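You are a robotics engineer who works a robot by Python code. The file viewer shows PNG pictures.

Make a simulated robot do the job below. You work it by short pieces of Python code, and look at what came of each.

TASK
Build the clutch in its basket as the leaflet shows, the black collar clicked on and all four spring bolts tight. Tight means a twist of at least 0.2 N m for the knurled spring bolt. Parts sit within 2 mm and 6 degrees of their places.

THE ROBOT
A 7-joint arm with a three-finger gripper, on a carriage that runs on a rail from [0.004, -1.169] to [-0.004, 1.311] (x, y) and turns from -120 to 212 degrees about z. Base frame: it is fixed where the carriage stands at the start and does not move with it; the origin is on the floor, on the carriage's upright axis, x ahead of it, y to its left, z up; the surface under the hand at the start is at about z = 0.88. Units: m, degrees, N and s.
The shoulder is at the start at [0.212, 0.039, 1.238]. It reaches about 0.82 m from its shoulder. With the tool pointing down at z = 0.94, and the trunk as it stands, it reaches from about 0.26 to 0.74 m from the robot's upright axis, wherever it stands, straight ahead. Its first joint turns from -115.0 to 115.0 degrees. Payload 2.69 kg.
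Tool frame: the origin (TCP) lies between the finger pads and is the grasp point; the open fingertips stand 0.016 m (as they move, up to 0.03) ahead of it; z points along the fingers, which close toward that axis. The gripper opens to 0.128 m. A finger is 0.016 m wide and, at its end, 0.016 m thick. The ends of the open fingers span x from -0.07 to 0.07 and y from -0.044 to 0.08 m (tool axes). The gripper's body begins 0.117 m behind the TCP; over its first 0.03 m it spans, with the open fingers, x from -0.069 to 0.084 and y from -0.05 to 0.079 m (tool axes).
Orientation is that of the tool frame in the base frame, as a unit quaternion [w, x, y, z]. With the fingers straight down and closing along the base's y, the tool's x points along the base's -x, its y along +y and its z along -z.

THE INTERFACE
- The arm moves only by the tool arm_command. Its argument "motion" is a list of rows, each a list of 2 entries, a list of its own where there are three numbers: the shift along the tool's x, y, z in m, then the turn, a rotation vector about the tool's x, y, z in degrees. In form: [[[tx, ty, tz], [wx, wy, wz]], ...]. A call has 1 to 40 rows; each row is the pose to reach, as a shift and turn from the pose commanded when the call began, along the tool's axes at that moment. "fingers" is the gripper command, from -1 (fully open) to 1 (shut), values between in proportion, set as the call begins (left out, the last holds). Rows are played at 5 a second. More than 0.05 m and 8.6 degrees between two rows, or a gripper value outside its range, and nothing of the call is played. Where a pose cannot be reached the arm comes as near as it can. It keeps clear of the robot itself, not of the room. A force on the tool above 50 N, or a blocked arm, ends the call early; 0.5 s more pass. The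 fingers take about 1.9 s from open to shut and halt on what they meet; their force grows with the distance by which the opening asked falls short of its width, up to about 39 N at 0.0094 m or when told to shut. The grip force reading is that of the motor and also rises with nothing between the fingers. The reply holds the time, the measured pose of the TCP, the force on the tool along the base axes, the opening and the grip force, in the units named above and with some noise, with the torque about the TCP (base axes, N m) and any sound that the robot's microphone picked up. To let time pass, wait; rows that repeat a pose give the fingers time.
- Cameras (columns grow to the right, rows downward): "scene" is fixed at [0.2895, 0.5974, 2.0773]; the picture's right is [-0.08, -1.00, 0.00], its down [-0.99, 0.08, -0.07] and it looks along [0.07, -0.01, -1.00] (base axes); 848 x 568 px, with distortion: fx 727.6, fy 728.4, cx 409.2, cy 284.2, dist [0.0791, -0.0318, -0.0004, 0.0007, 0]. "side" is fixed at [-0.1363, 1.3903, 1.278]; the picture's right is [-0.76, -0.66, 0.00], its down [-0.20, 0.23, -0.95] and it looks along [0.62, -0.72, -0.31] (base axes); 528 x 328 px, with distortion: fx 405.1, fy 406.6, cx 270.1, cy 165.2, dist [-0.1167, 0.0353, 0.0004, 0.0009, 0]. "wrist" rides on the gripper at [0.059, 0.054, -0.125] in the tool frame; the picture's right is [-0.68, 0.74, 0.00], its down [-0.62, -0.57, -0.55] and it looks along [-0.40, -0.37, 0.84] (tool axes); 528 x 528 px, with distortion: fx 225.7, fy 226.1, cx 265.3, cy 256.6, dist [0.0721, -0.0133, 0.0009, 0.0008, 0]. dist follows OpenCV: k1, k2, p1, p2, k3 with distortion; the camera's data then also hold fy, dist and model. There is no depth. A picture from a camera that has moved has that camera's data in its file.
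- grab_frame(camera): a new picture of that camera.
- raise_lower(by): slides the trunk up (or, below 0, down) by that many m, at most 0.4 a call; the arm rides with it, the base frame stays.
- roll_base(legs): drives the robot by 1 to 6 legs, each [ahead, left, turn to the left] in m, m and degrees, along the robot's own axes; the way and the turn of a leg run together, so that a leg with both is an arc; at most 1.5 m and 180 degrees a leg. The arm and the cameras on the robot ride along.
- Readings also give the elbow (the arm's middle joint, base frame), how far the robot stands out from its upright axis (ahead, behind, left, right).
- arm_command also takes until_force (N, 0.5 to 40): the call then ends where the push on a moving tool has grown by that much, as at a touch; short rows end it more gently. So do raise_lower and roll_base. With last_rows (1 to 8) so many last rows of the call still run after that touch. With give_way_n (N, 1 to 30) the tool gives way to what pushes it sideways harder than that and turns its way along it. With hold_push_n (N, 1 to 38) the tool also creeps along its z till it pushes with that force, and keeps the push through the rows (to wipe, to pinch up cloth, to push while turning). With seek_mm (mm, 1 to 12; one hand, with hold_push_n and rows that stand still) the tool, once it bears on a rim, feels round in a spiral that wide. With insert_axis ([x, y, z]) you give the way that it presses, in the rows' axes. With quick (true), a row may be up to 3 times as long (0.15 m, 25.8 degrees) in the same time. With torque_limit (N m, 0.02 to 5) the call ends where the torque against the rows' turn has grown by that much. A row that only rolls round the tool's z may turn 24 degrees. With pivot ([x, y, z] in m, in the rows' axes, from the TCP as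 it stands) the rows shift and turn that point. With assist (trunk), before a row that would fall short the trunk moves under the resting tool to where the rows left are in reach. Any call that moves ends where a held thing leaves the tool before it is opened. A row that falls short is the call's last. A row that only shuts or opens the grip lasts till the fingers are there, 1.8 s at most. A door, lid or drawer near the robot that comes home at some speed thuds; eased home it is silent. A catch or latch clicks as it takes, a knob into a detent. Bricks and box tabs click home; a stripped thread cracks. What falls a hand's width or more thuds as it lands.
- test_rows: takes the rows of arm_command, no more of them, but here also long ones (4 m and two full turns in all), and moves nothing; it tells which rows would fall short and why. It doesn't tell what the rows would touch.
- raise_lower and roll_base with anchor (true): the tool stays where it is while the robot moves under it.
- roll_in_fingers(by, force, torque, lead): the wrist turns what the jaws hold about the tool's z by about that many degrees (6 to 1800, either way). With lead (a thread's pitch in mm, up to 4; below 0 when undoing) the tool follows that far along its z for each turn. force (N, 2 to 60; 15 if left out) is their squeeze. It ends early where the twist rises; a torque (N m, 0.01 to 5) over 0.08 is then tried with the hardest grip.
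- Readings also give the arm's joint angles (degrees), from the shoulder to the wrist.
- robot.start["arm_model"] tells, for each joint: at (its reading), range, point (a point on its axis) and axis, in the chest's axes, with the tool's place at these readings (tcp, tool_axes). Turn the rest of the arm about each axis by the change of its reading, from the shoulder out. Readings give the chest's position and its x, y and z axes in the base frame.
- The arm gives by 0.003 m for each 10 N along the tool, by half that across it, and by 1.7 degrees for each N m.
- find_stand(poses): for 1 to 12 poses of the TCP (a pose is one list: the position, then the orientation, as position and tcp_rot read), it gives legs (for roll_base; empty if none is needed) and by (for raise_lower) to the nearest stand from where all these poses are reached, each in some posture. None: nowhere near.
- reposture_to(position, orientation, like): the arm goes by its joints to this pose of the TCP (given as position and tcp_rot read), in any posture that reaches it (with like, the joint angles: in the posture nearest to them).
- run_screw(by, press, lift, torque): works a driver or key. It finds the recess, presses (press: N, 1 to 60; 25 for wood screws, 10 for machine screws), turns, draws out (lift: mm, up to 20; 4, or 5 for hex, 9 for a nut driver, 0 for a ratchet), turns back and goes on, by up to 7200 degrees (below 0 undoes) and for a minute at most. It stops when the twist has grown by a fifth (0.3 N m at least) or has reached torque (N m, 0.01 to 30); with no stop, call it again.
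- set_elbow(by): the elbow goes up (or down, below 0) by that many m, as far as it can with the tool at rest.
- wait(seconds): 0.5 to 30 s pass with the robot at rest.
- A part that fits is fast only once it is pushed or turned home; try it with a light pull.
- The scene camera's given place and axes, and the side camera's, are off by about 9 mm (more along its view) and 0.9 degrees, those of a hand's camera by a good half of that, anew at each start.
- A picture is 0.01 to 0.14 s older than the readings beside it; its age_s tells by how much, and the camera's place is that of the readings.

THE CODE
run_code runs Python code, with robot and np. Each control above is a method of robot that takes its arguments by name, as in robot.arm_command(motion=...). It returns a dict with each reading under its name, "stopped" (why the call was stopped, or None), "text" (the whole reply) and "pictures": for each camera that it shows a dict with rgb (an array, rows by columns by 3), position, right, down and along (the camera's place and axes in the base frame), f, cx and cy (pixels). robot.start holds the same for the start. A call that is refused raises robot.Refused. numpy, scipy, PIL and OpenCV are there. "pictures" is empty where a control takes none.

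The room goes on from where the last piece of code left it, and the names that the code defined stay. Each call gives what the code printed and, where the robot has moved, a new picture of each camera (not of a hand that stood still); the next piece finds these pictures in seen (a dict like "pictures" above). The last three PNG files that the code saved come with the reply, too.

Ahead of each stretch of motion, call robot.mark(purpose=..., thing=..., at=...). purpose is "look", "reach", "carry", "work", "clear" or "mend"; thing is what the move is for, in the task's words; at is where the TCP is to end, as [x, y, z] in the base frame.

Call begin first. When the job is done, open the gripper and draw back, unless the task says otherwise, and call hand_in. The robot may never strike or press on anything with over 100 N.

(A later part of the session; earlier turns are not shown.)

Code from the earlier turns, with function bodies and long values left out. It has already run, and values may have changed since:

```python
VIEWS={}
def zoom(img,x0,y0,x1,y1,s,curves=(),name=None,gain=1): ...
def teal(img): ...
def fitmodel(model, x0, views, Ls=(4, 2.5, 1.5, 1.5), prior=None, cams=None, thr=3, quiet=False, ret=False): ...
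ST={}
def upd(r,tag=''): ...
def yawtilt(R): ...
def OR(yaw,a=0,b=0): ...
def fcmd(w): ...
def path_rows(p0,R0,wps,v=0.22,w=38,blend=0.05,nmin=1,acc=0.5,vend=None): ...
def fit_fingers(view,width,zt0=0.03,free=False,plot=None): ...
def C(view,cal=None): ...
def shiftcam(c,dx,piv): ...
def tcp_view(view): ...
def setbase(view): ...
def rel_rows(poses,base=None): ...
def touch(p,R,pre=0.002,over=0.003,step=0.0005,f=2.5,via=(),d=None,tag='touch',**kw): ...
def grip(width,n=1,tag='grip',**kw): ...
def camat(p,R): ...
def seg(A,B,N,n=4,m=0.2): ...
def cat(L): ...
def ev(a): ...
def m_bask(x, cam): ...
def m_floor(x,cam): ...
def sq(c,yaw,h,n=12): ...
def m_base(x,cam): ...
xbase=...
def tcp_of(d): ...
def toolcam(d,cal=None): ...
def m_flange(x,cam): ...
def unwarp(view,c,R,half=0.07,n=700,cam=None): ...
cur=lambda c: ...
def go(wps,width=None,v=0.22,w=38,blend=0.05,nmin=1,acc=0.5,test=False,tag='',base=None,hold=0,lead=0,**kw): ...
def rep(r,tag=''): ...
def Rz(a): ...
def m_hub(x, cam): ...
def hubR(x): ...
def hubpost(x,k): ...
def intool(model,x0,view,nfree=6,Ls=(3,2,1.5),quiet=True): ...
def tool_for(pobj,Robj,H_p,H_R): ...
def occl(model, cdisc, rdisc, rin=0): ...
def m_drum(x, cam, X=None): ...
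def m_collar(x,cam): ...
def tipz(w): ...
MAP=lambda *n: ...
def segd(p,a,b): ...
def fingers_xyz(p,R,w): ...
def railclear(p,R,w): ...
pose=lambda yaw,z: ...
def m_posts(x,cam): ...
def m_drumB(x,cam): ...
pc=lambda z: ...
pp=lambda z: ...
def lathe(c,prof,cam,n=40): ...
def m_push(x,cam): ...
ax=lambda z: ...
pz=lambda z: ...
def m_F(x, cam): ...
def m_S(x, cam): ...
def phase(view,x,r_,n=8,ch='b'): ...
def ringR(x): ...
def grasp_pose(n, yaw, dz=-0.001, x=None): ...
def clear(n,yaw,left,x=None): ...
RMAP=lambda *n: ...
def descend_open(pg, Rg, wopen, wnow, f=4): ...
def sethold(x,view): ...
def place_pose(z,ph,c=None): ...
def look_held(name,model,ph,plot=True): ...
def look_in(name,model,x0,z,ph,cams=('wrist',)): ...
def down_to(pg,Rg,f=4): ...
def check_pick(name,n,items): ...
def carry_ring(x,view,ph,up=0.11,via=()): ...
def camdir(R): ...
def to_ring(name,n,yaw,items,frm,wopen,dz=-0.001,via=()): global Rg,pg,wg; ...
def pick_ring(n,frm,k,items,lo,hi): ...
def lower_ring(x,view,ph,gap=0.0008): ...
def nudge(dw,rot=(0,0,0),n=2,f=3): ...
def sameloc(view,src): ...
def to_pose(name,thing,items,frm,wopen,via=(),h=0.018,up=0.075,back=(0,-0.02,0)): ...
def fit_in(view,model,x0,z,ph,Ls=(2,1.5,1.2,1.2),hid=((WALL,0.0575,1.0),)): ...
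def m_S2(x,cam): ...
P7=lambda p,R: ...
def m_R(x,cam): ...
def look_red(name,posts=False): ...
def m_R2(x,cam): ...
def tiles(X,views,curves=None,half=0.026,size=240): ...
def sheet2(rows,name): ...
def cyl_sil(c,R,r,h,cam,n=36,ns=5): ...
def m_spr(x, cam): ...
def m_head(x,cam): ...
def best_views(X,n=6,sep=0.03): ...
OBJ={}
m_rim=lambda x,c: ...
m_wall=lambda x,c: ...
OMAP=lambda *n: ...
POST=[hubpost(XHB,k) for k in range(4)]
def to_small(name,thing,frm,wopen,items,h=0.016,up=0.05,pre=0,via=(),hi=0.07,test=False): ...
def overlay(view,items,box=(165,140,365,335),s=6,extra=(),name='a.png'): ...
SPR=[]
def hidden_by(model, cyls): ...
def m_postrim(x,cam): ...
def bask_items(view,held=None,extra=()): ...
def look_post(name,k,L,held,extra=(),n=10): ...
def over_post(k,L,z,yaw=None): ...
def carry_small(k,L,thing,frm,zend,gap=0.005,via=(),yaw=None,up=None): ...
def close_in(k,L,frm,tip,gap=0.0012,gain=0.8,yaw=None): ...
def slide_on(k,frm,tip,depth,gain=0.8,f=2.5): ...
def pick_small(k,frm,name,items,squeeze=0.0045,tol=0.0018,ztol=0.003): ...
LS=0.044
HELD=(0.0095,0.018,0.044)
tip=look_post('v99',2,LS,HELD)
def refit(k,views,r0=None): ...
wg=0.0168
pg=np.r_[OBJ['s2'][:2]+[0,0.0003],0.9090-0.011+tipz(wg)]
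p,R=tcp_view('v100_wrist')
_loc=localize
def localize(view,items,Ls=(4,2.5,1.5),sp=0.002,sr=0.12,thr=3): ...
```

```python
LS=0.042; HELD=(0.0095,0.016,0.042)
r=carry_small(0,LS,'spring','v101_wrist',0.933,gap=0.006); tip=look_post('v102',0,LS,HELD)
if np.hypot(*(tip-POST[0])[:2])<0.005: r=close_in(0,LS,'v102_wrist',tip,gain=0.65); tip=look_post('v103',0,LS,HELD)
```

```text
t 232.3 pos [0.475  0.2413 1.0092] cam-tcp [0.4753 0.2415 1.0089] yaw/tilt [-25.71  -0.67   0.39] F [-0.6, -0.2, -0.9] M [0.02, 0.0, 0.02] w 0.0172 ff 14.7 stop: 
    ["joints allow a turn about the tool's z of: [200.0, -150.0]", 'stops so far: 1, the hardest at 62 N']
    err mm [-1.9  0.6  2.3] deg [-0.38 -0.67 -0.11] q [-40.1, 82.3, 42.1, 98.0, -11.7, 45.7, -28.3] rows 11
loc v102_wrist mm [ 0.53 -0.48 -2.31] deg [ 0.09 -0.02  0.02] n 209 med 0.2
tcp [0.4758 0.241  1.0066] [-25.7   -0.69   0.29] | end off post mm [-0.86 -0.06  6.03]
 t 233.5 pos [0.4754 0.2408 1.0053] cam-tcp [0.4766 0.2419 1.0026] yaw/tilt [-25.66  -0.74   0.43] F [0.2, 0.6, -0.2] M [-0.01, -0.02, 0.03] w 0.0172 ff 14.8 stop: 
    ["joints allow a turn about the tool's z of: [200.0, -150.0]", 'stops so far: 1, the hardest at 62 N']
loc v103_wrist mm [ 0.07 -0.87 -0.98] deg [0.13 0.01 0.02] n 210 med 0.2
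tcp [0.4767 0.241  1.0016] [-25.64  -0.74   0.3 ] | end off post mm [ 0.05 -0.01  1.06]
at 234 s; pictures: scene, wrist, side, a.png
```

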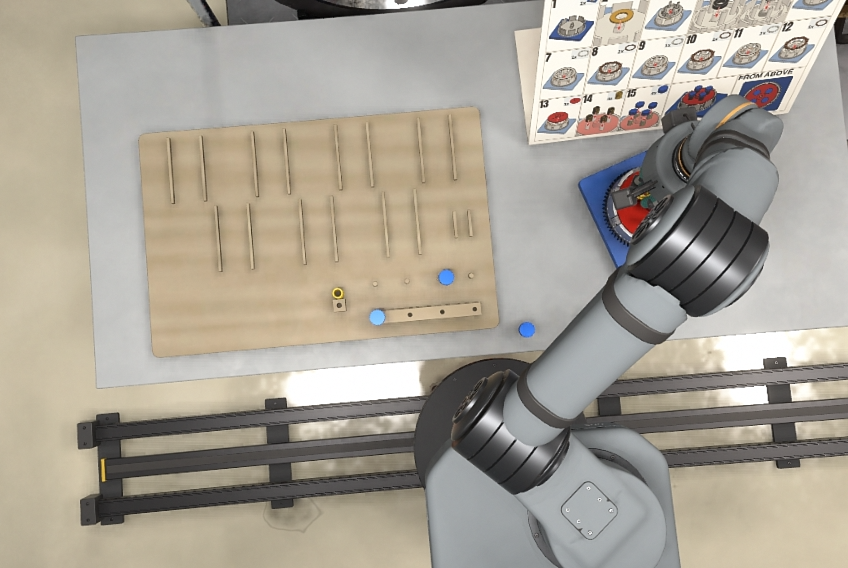

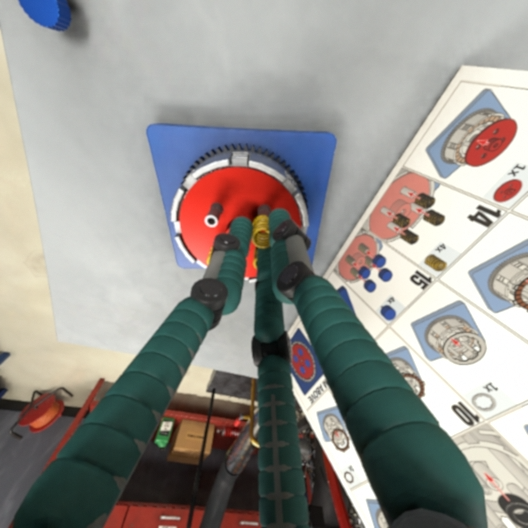

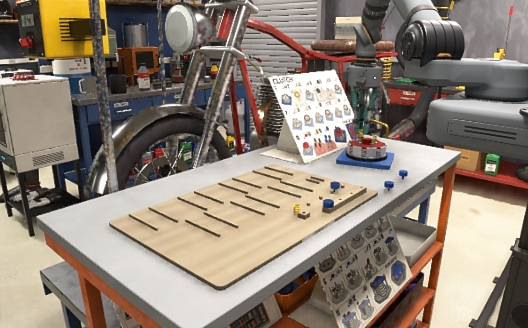

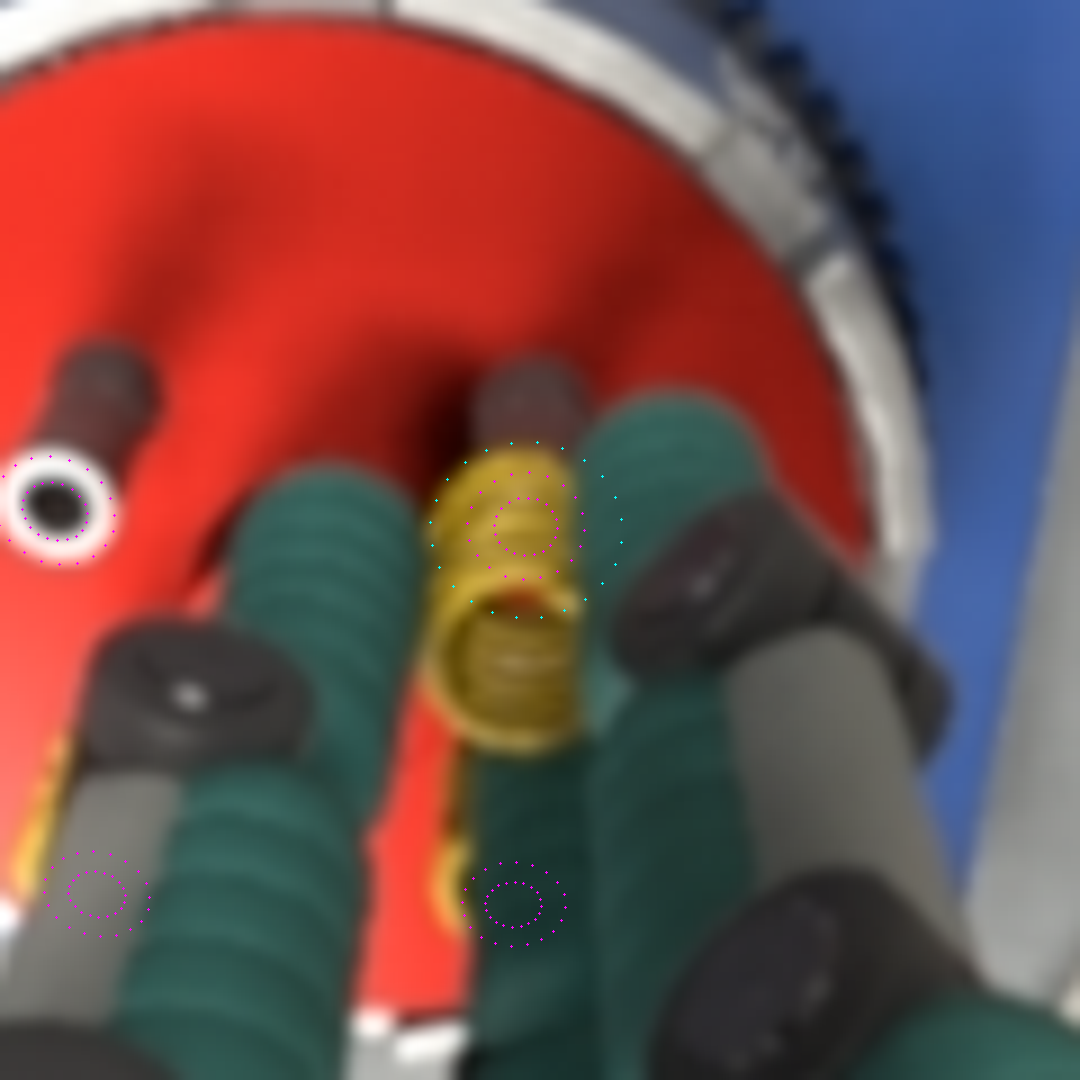

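```python
r=slide_on(0,'v103_wrist',tip,0.0262,gain=0.3); tip=look_post('v104',0,LS,HELD)
```

```text
t 236.8 pos [0.4747 0.2413 0.9775] cam-tcp [0.4761 0.2418 0.9769] yaw/tilt [-25.68  -0.57   0.47] F [-0.2, -0.3, 0.6] M [0.0, 0.0, 0.0] w 0.0172 ff 14.9 stop: stopped in row 12: the force on the tool changed by as much 
    ["joints allow a turn about the tool's z of: [200.0, -150.0]", 'stops so far: 1, the hardest at 62 N']
loc v104_wrist mm [ 0.32 -0.69 -1.54] deg [ 0.34 -0.12  0.  ] n 207 med 0.27
tcp [0.4764 0.2411 0.9754] [-25.68  -0.69   0.13] | end off post mm [ -0.26   0.17 -25.15]
at 237 s; pictures: scene, wrist, side, a.png
```

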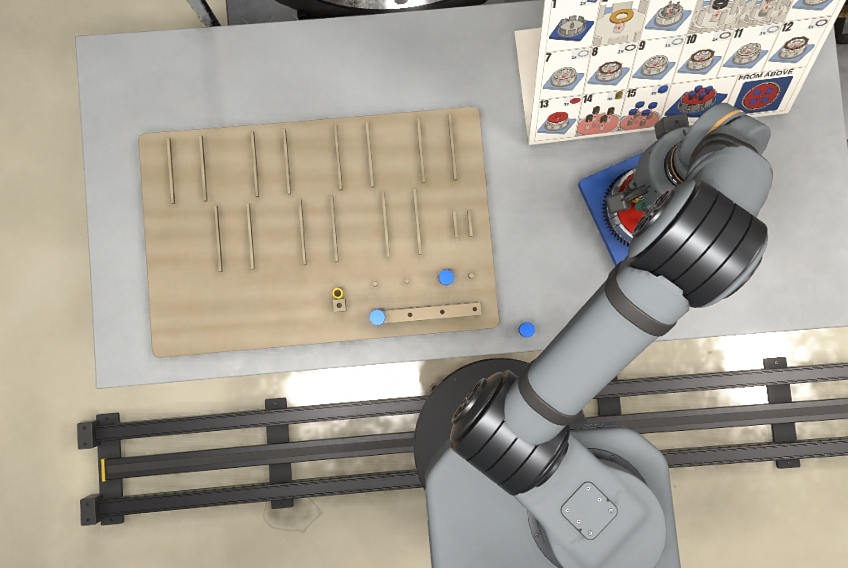

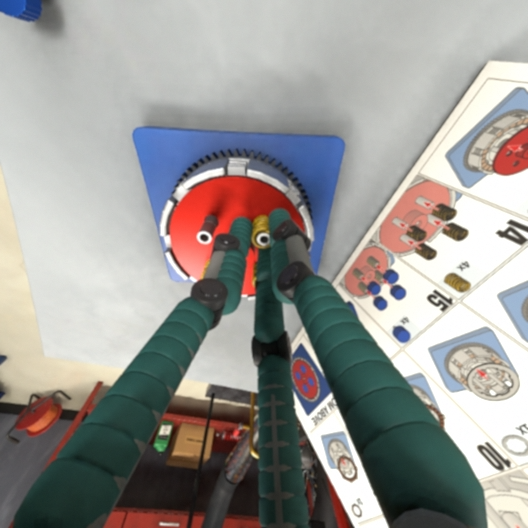

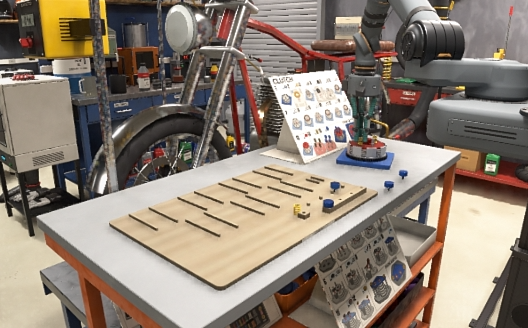

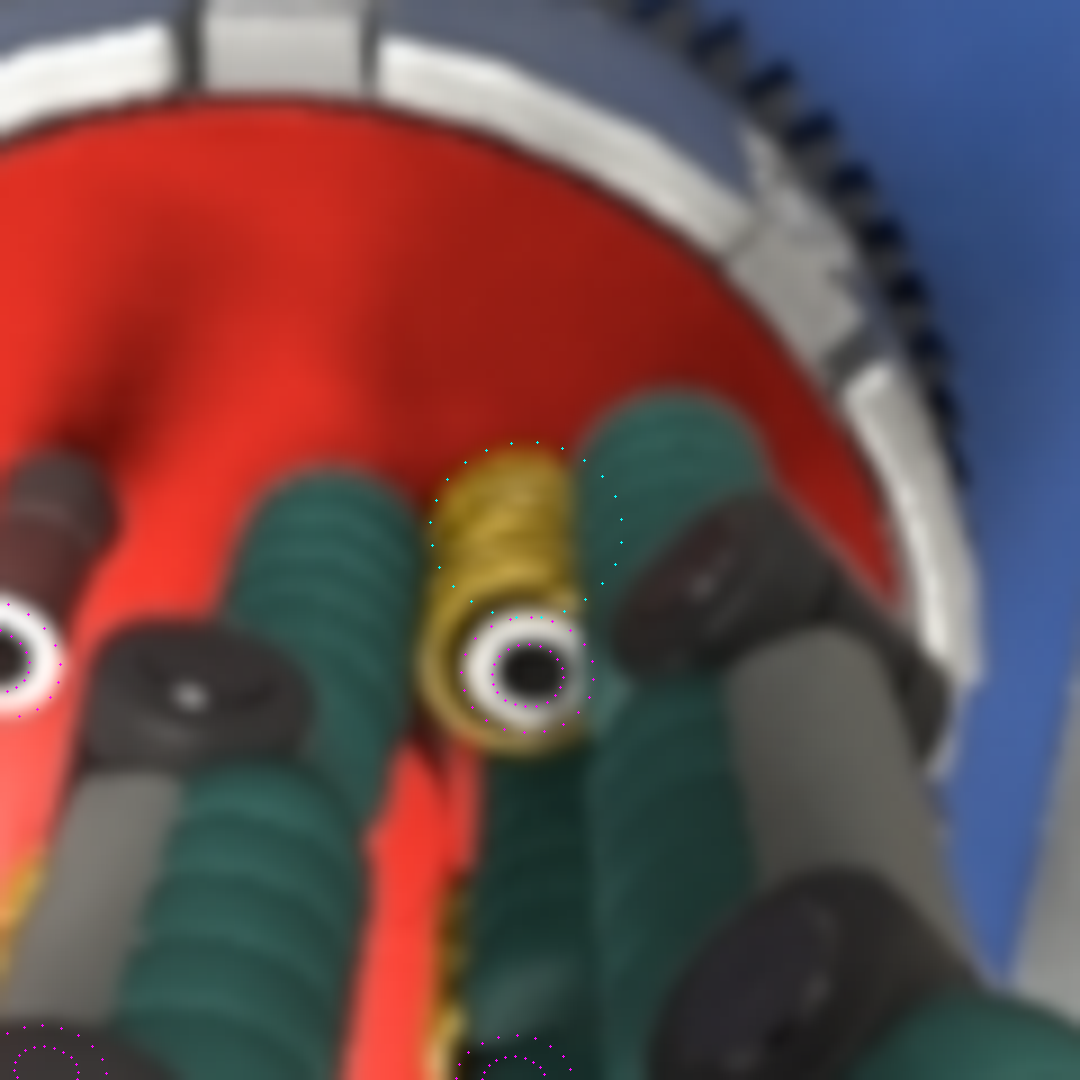

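```python
robot.mark(purpose='clear',thing='spring',at=(ST['p']+[0,0,0.03]).tolist()); r=grip(0.026); SPR.append(0)
refit('b2',['v53_wrist','v100_wrist','v101a_wrist','v16_wrist','v81_scene','v81_side'])
wg=0.0168; Rg=OR(-35); pg=np.r_[OBJ['s1'][:2]+[0.0002,0],0.9088-0.0095+tipz(wg)]
r=to_small('v105','spring','v104_wrist',0.027,OMAP('s1','b2','b1'),up=0.045,via=[(np.r_[0.44,0.48,1.015],OR(-30))],hi=0.06,h=0.018)
overlay('v105_wrist',OMAP('s1'))
zoom(VIEWS['v105_scene']['rgb'],600,155,700,255,8,name='b.png');
```

```text
grip t 237.3 pos [0.4747 0.2414 0.9774] cam-tcp [0.4761 0.2418 0.9769] yaw/tilt [-25.69  -0.56   0.46] F [-0.2, -0.3, 0.0] M [-0.02, -0.01, 0.0] w 0.0261 ff 0.1 stop: 
    ['mean force: [-0.09, -0.12, 0.23]', "joints allow a turn about the tool's z of: [200.0, -150.0]", 'stops so far: 1, the hardest at 62 N']
b2 [ 0.3792  0.5427  0.9099 -0.0036  0.0031  0.0121  0.0109] [-0.2  0.4  0.3]
 t 240.8 pos [0.3671 0.7166 0.9479] cam-tcp [0.3677 0.7174 0.9458] yaw/tilt [-35.19   0.2    0.24] F [-0.5, -0.5, 0.8] M [0.02, 0.0, 0.0] w 0.0268 ff 0.0 stop: 
    ["joints allow a turn about the tool's z of: [120.0, -240.0]", 'stops so far: 1, the hardest at 62 N']
    err mm [-0.9 -0.2  0.5] deg [-0.24  0.2  -0.19] q [-92.4, 66.7, 45.8, 111.0, -6.8, 27.3, 54.1] rows 15
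loc v105_wrist mm [ 1.45 -0.88 -0.26] deg [ 0.02  0.   -0.02] n 120 med 0.25
tcp-goal [ 0.0005 -0.0011  0.0182] [-35.2183   0.2032   0.2148]
at 241 s; pictures: scene, wrist, side, a.png, b.png
```

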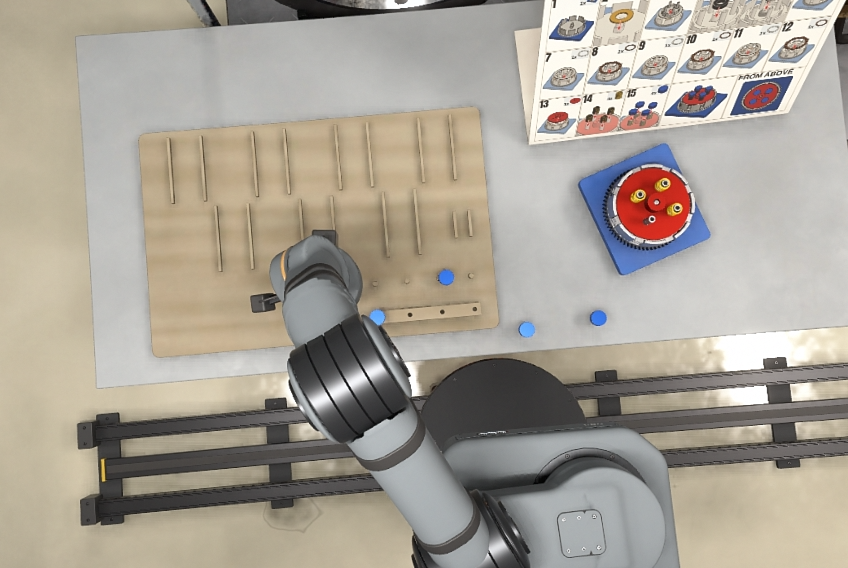

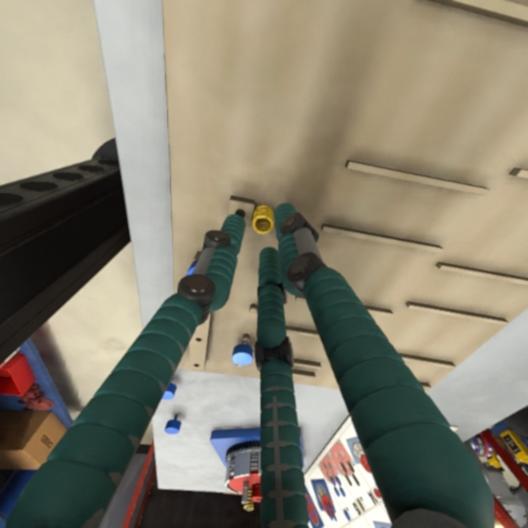

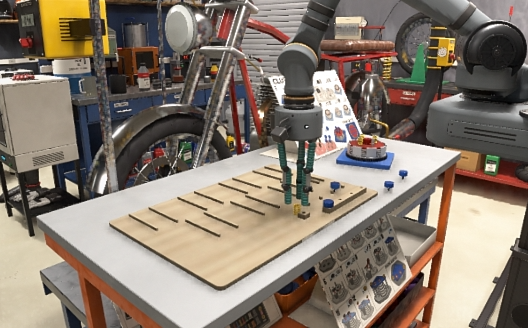

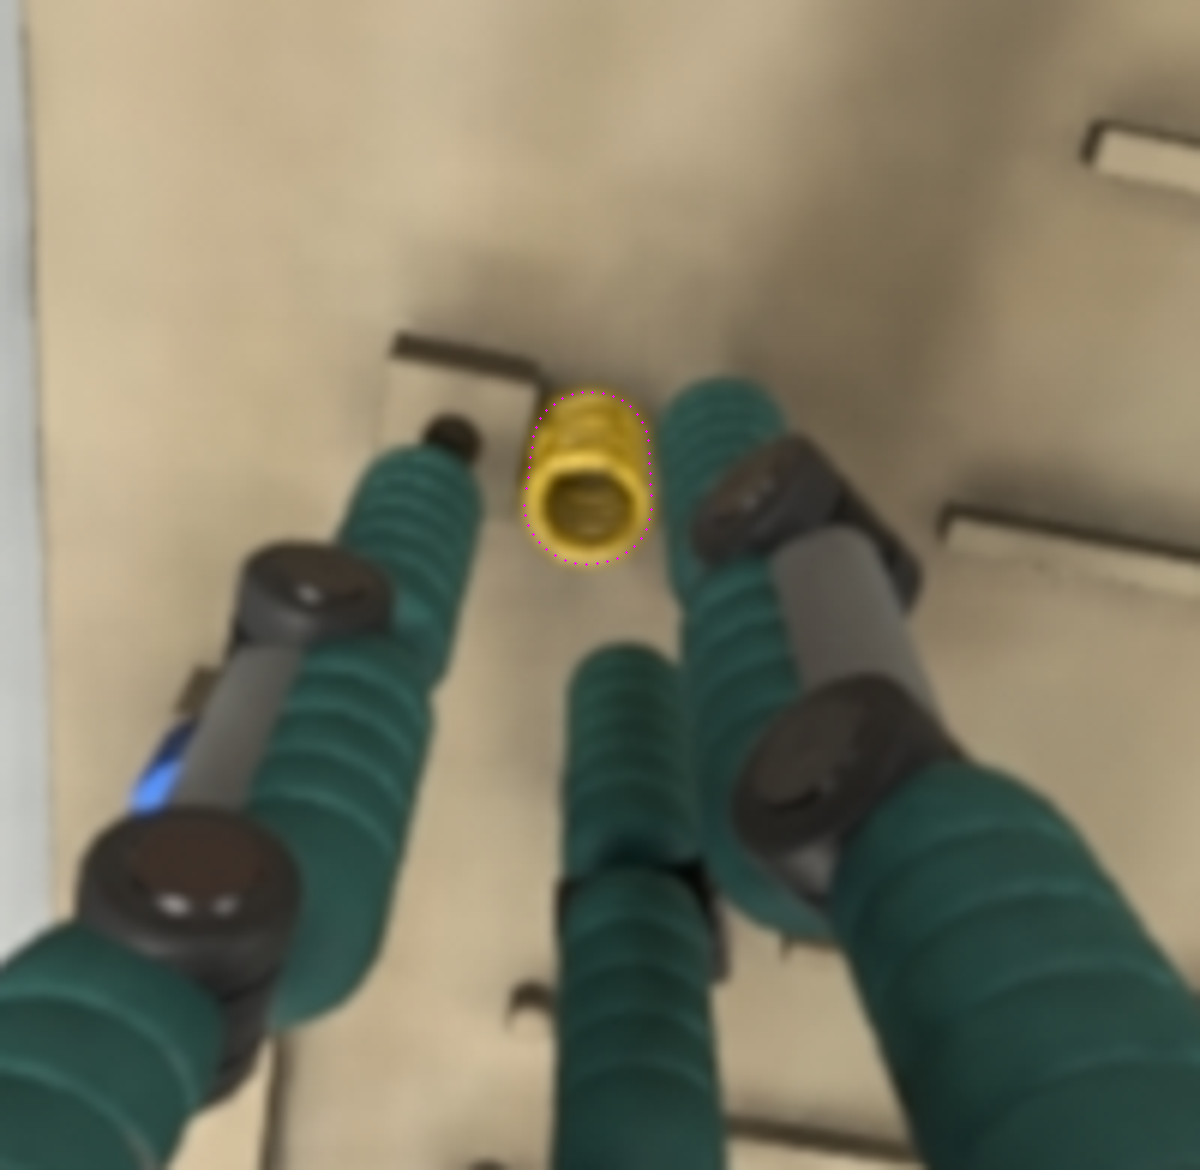

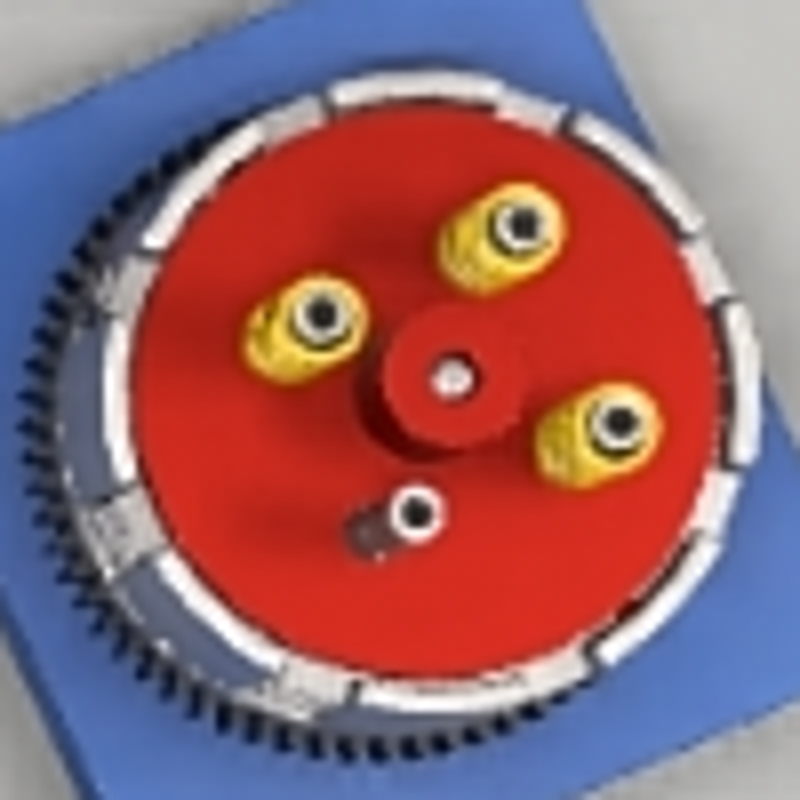

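```python
r=pick_small('s1','v105_wrist','v106',OMAP('s1','b2','b1')+[(m_base,xbase)])
```

```text
t 242.1 pos [0.3681 0.719  0.93  ] cam-tcp [0.3669 0.7189 0.9277] yaw/tilt [-35.25   0.23   0.09] F [-0.8, -0.3, -0.4] M [-0.01, -0.01, 0.01] w 0.0268 ff 0.0 stop: 
    ["joints allow a turn about the tool's z of: [120.0, -240.0]", 'stops so far: 1, the hardest at 62 N']
loc v106a_wrist mm [ 2.24 -0.03 -0.74] deg [ 0.02 -0.01  0.17] n 136 med 0.21
tcp-goal mm [ 0.5  1.3 -0.2] [-35.08   0.22   0.07]
grip t 242.9 pos [0.3683 0.7191 0.9299] cam-tcp [0.367  0.719  0.9277] yaw/tilt [-35.26   0.22   0.08] F [0.2, -0.7, 0.3] M [-0.02, 0.0, -0.02] w 0.0166 ff 15.9 stop: 
    ['mean force: [-0.26, 0.35, -0.07]', "joints allow a turn about the tool's z of: [120.0, -240.0]", 'stops so far: 1, the hardest at 62 N']
top in tool z 0.018999149329889775 tcp z 0.9270105334291736
at 243 s; pictures: scene, wrist, side, a.png
```

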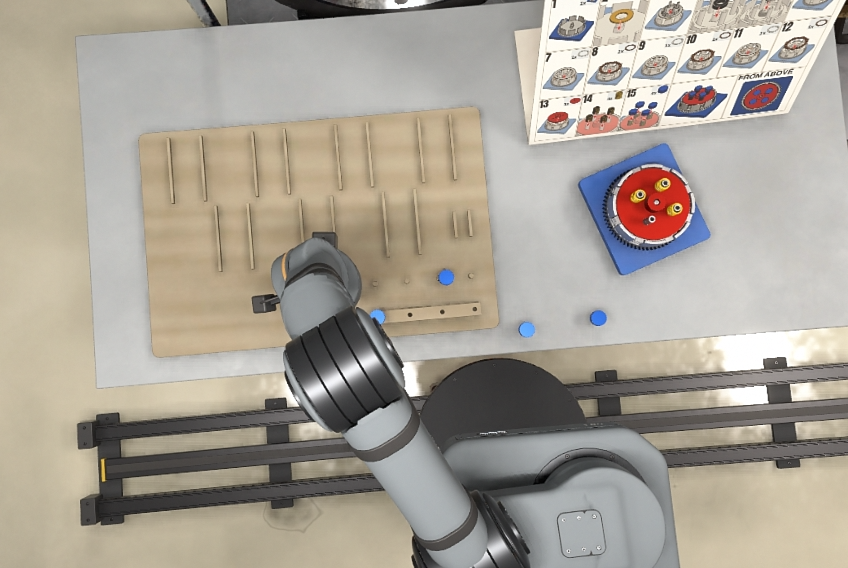

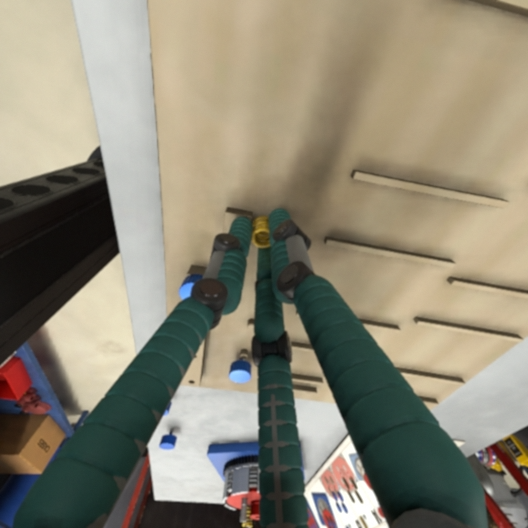

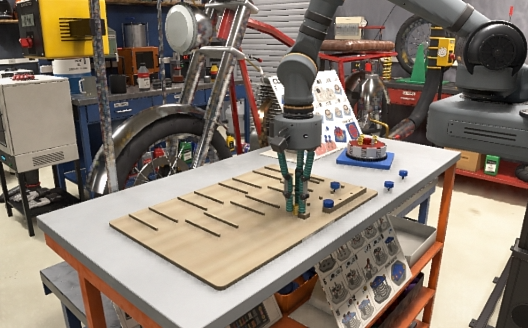

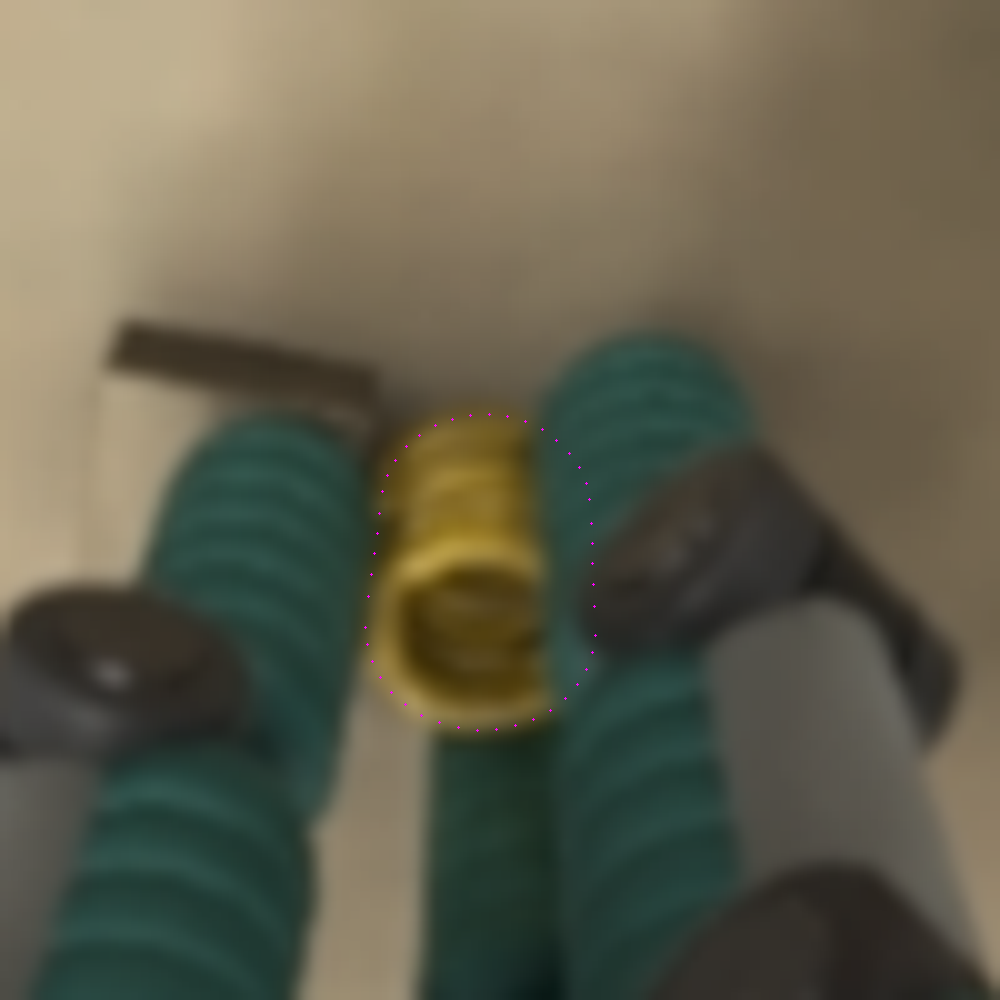

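```python
LS=0.0425; HELD=(0.0095,0.017,0.0425)
r=carry_small(1,LS,'spring','v106_wrist',0.933,gap=0.006,via=[(np.r_[0.43,0.48,1.03],OR(-45))],up=1.01); tip=look_post('v107',1,LS,HELD)
if np.hypot(*(tip-POST[1])[:2])<0.005: r=close_in(1,LS,'v107_wrist',tip,gain=0.65); tip=look_post('v108',1,LS,HELD)
```

```text
t 246.6 pos [0.4373 0.2269 1.0077] cam-tcp [0.4373 0.2274 1.0072] yaw/tilt [-55.51  -0.08   0.08] F [-0.5, -0.8, -0.3] M [-0.02, -0.03, 0.03] w 0.0166 ff 16.6 stop: 
    ["joints allow a turn about the tool's z of: [170.0, -170.0]", 'stops so far: 1, the hardest at 62 N']
    err mm [-0.9  0.4  0.1] deg [-0.08 -0.08  0.09] q [-40.9, 88.5, 41.0, 101.8, -11.1, 43.2, -3.1] rows 16
loc v107_wrist mm [ 0.89 -0.37 -2.28] deg [ 0.01 -0.24  0.02] n 222 med 0.2
tcp [0.4382 0.227  1.0049] [-55.48  -0.32   0.07] | end off post mm [ 0.22 -0.01  3.84]
 t 247.7 pos [0.4378 0.227  1.0068] cam-tcp [0.4395 0.2279 1.005 ] yaw/tilt [-55.51  -0.18  -0.05] F [0.2, 0.0, -0.5] M [-0.02, 0.03, 0.0] w 0.0166 ff 15.6 stop: 
    ["joints allow a turn about the tool's z of: [170.0, -170.0]", 'stops so far: 1, the hardest at 62 N']
loc v108_wrist mm [ 0.13 -0.88 -1.94] deg [-0.   -0.12  0.04] n 226 med 0.2
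tcp [0.4396 0.227  1.0031] [-55.47  -0.3   -0.04] | end off post mm [1.55 0.07 1.99]
at 248 s; pictures: scene, wrist, side, a.png
```

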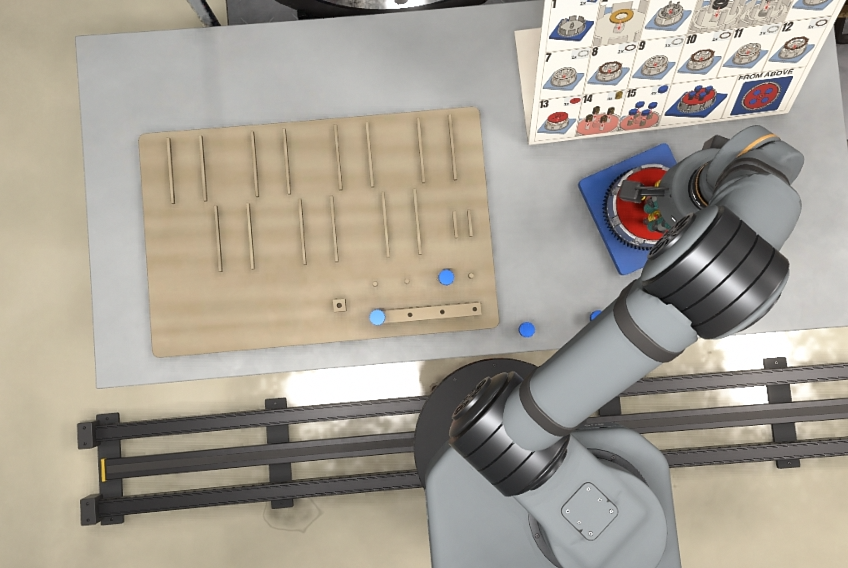

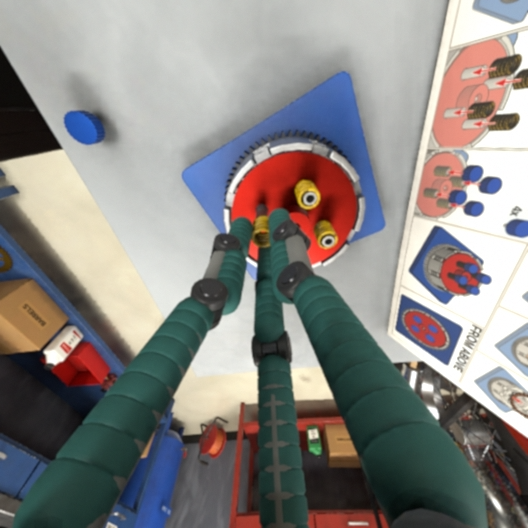

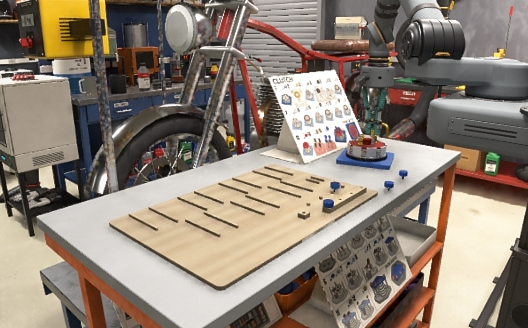

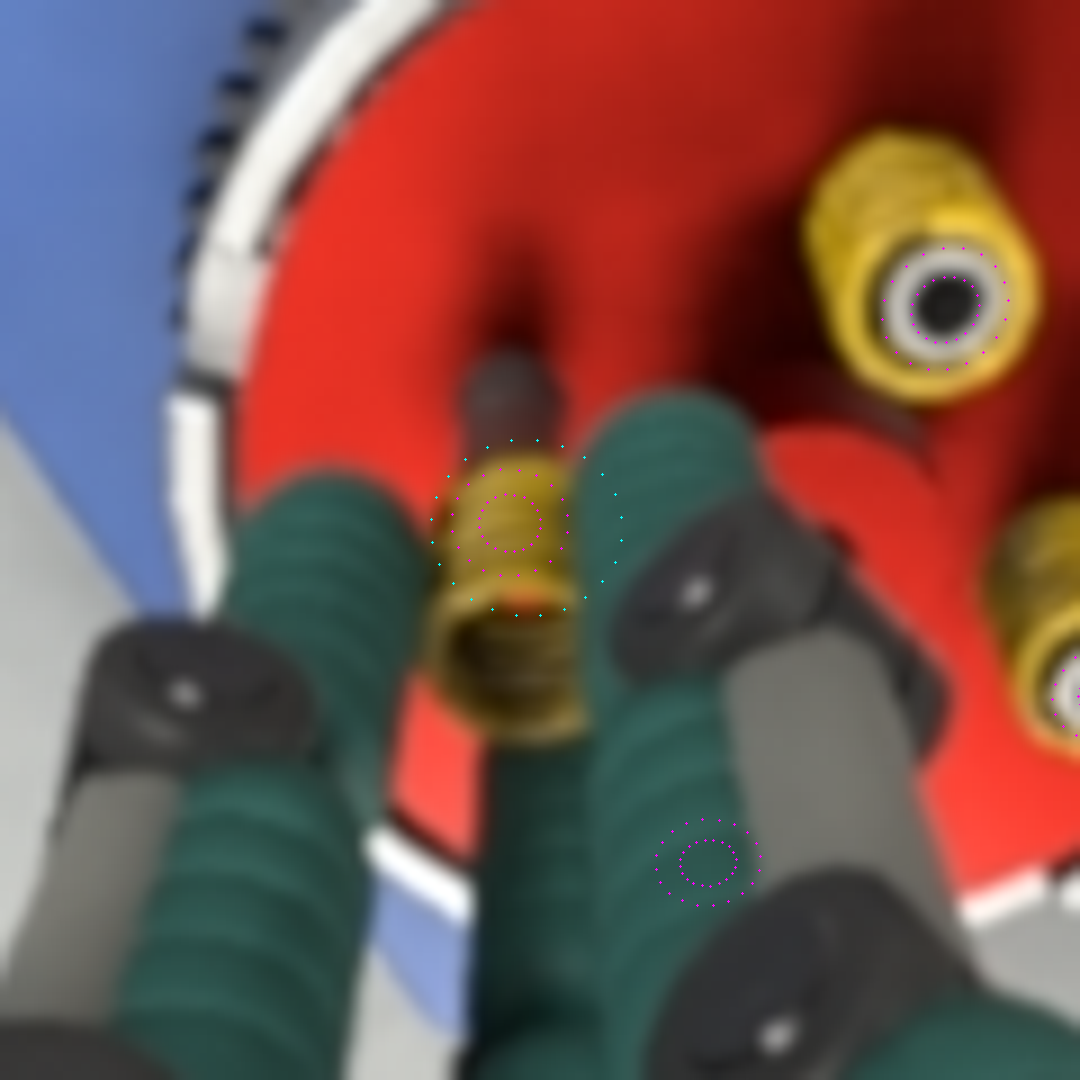

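```python
r=slide_on(1,'v108_wrist',tip+[0,-0.0004,0],0.0262,gain=0.8); tip=look_post('v109',1,LS,HELD)
```

```text
t 251.0 pos [0.4359 0.2275 0.9781] cam-tcp [0.4369 0.2275 0.9775] yaw/tilt [-55.47  -0.05   0.02] F [-0.4, -0.1, -0.3] M [-0.01, -0.03, 0.01] w 0.0166 ff 15.8 stop: stopped in row 12: the force on the tool changed by as much 
    ["joints allow a turn about the tool's z of: [170.0, -170.0]", 'stops so far: 1, the hardest at 62 N']
loc v109_wrist mm [ 0.51 -0.09 -2.53] deg [ 0.04 -0.31  0.05] n 220 med 0.3
tcp [0.4374 0.2274 0.975 ] [-55.42  -0.35  -0.02] | end off post mm [ -0.56   0.38 -26.09]
at 251 s; pictures: scene, wrist, side, a.png
```

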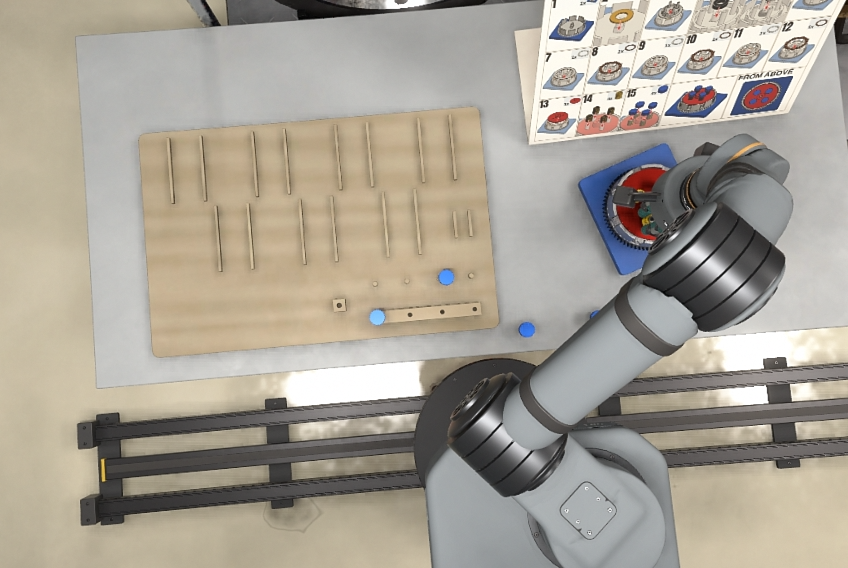

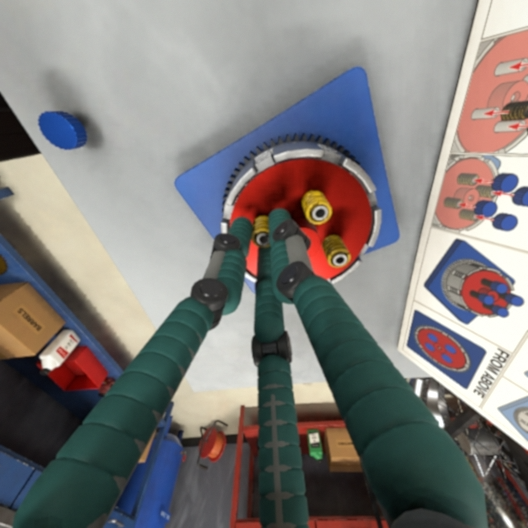

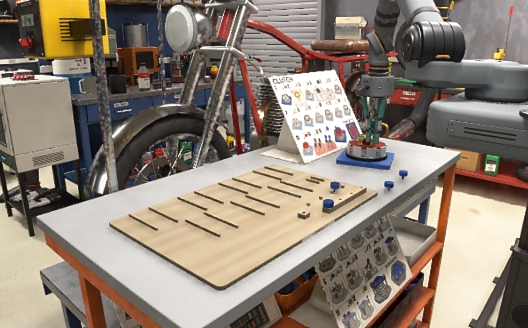

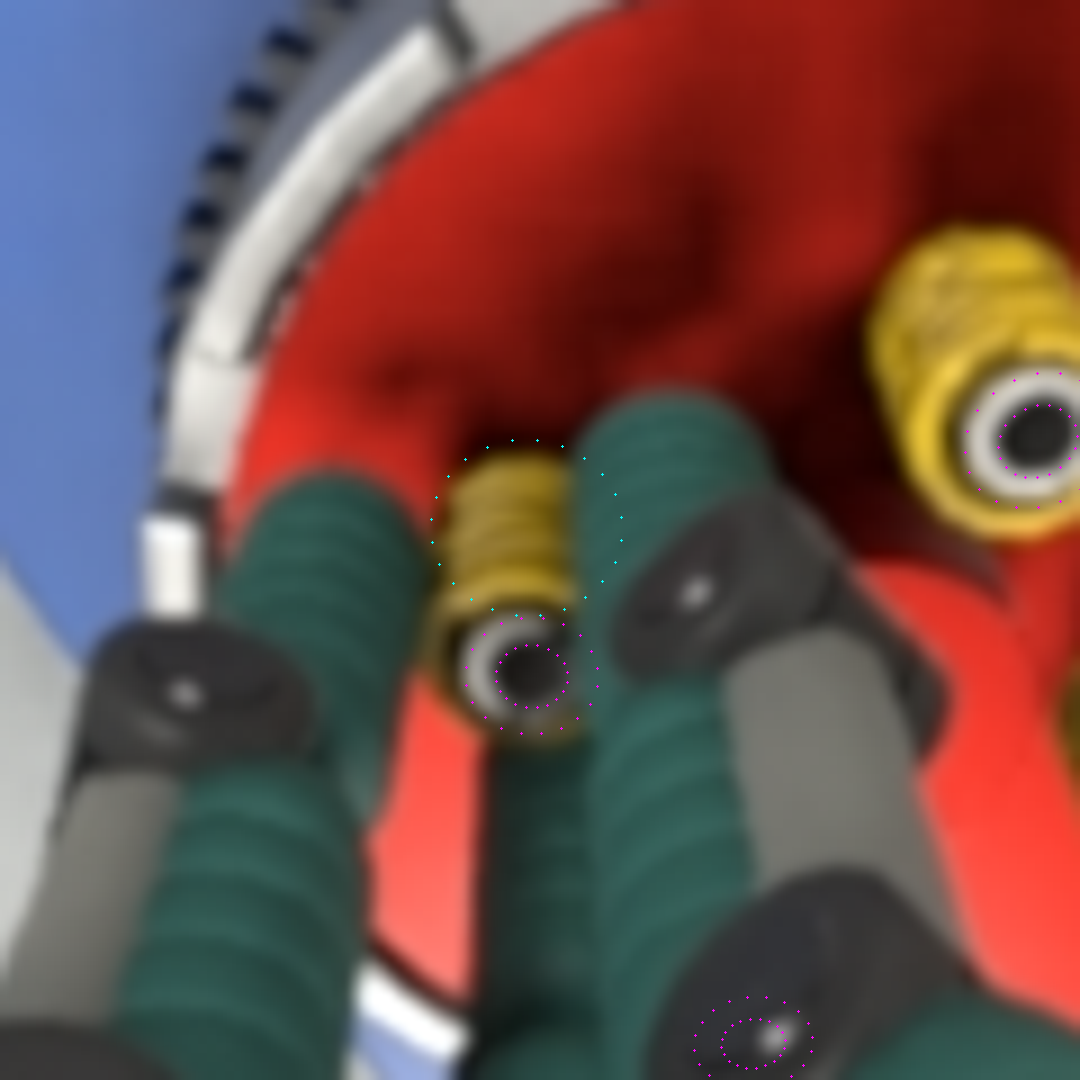

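```python
robot.mark(purpose='clear',thing='spring',at=(ST['p']+[0,0,0.03]).tolist()); r=grip(0.026); SPR.append(1)
refit('b1',['v106a_wrist','v16_wrist','v15_wrist','v1_wrist','v81_scene','v81_side'])
wg=0.024; Rg=OR(5); pg=np.r_[OBJ['b1'][:2],0.9118-0.0085+tipz(wg)]
setbase('v109_wrist'); robot.mark(purpose='reach',thing='knurled spring bolt',at=pg.tolist())
r=to_small('v110','knurled spring bolt','v109_wrist',0.034,OMAP('b1','b2'),pre=0.02,up=0.045,via=[(np.r_[0.41,0.47,1.015],OR(-25))],hi=0.06,h=0.017)
overlay('v110_wrist',OMAP('b1'))
zoom(VIEWS['v110_scene']['rgb'],600,155,700,255,8,name='b.png');
```

```text
grip t 251.5 pos [0.4359 0.2275 0.9781] cam-tcp [0.4369 0.2275 0.9775] yaw/tilt [-55.47  -0.04   0.02] F [-0.2, -0.6, 0.4] M [0.01, -0.03, 0.0] w 0.0262 ff 0.0 stop: 
    ['mean force: [0.12, -0.16, 0.38]', "joints allow a turn about the tool's z of: [170.0, -170.0]", 'stops so far: 1, the hardest at 62 N']
b1 [ 0.3246  0.6577  0.9118 -0.0008  0.0436  0.0119  0.0111] [ 0.  -0.1  0. ]
 t 255.7 pos [0.3228 0.6568 0.9527] cam-tcp [0.3247 0.6574 0.9513] yaw/tilt [ 4.88 -0.09  0.1 ] F [0.0, -0.6, -0.1] M [0.02, -0.01, 0.0] w 0.034 ff 0.1 stop: 
    ["joints allow a turn about the tool's z of: [160.0, -360.0]", 'stops so far: 1, the hardest at 62 N']
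    err mm [ 0.1 -0.3  2.1] deg [-0.1  -0.09 -0.12] q [-93.6, 74.7, 38.6, 128.5, -4.2, 15.2, 10.8] rows 14
loc v110_wrist mm [-0.39  0.16  0.53] deg [-0.01  0.    0.1 ] n 97 med 0.24
tcp-goal [-0.0003 -0.0001  0.0196] [ 4.986  -0.0892  0.1067]
at 256 s; pictures: scene, wrist, side, a.png, b.png
```

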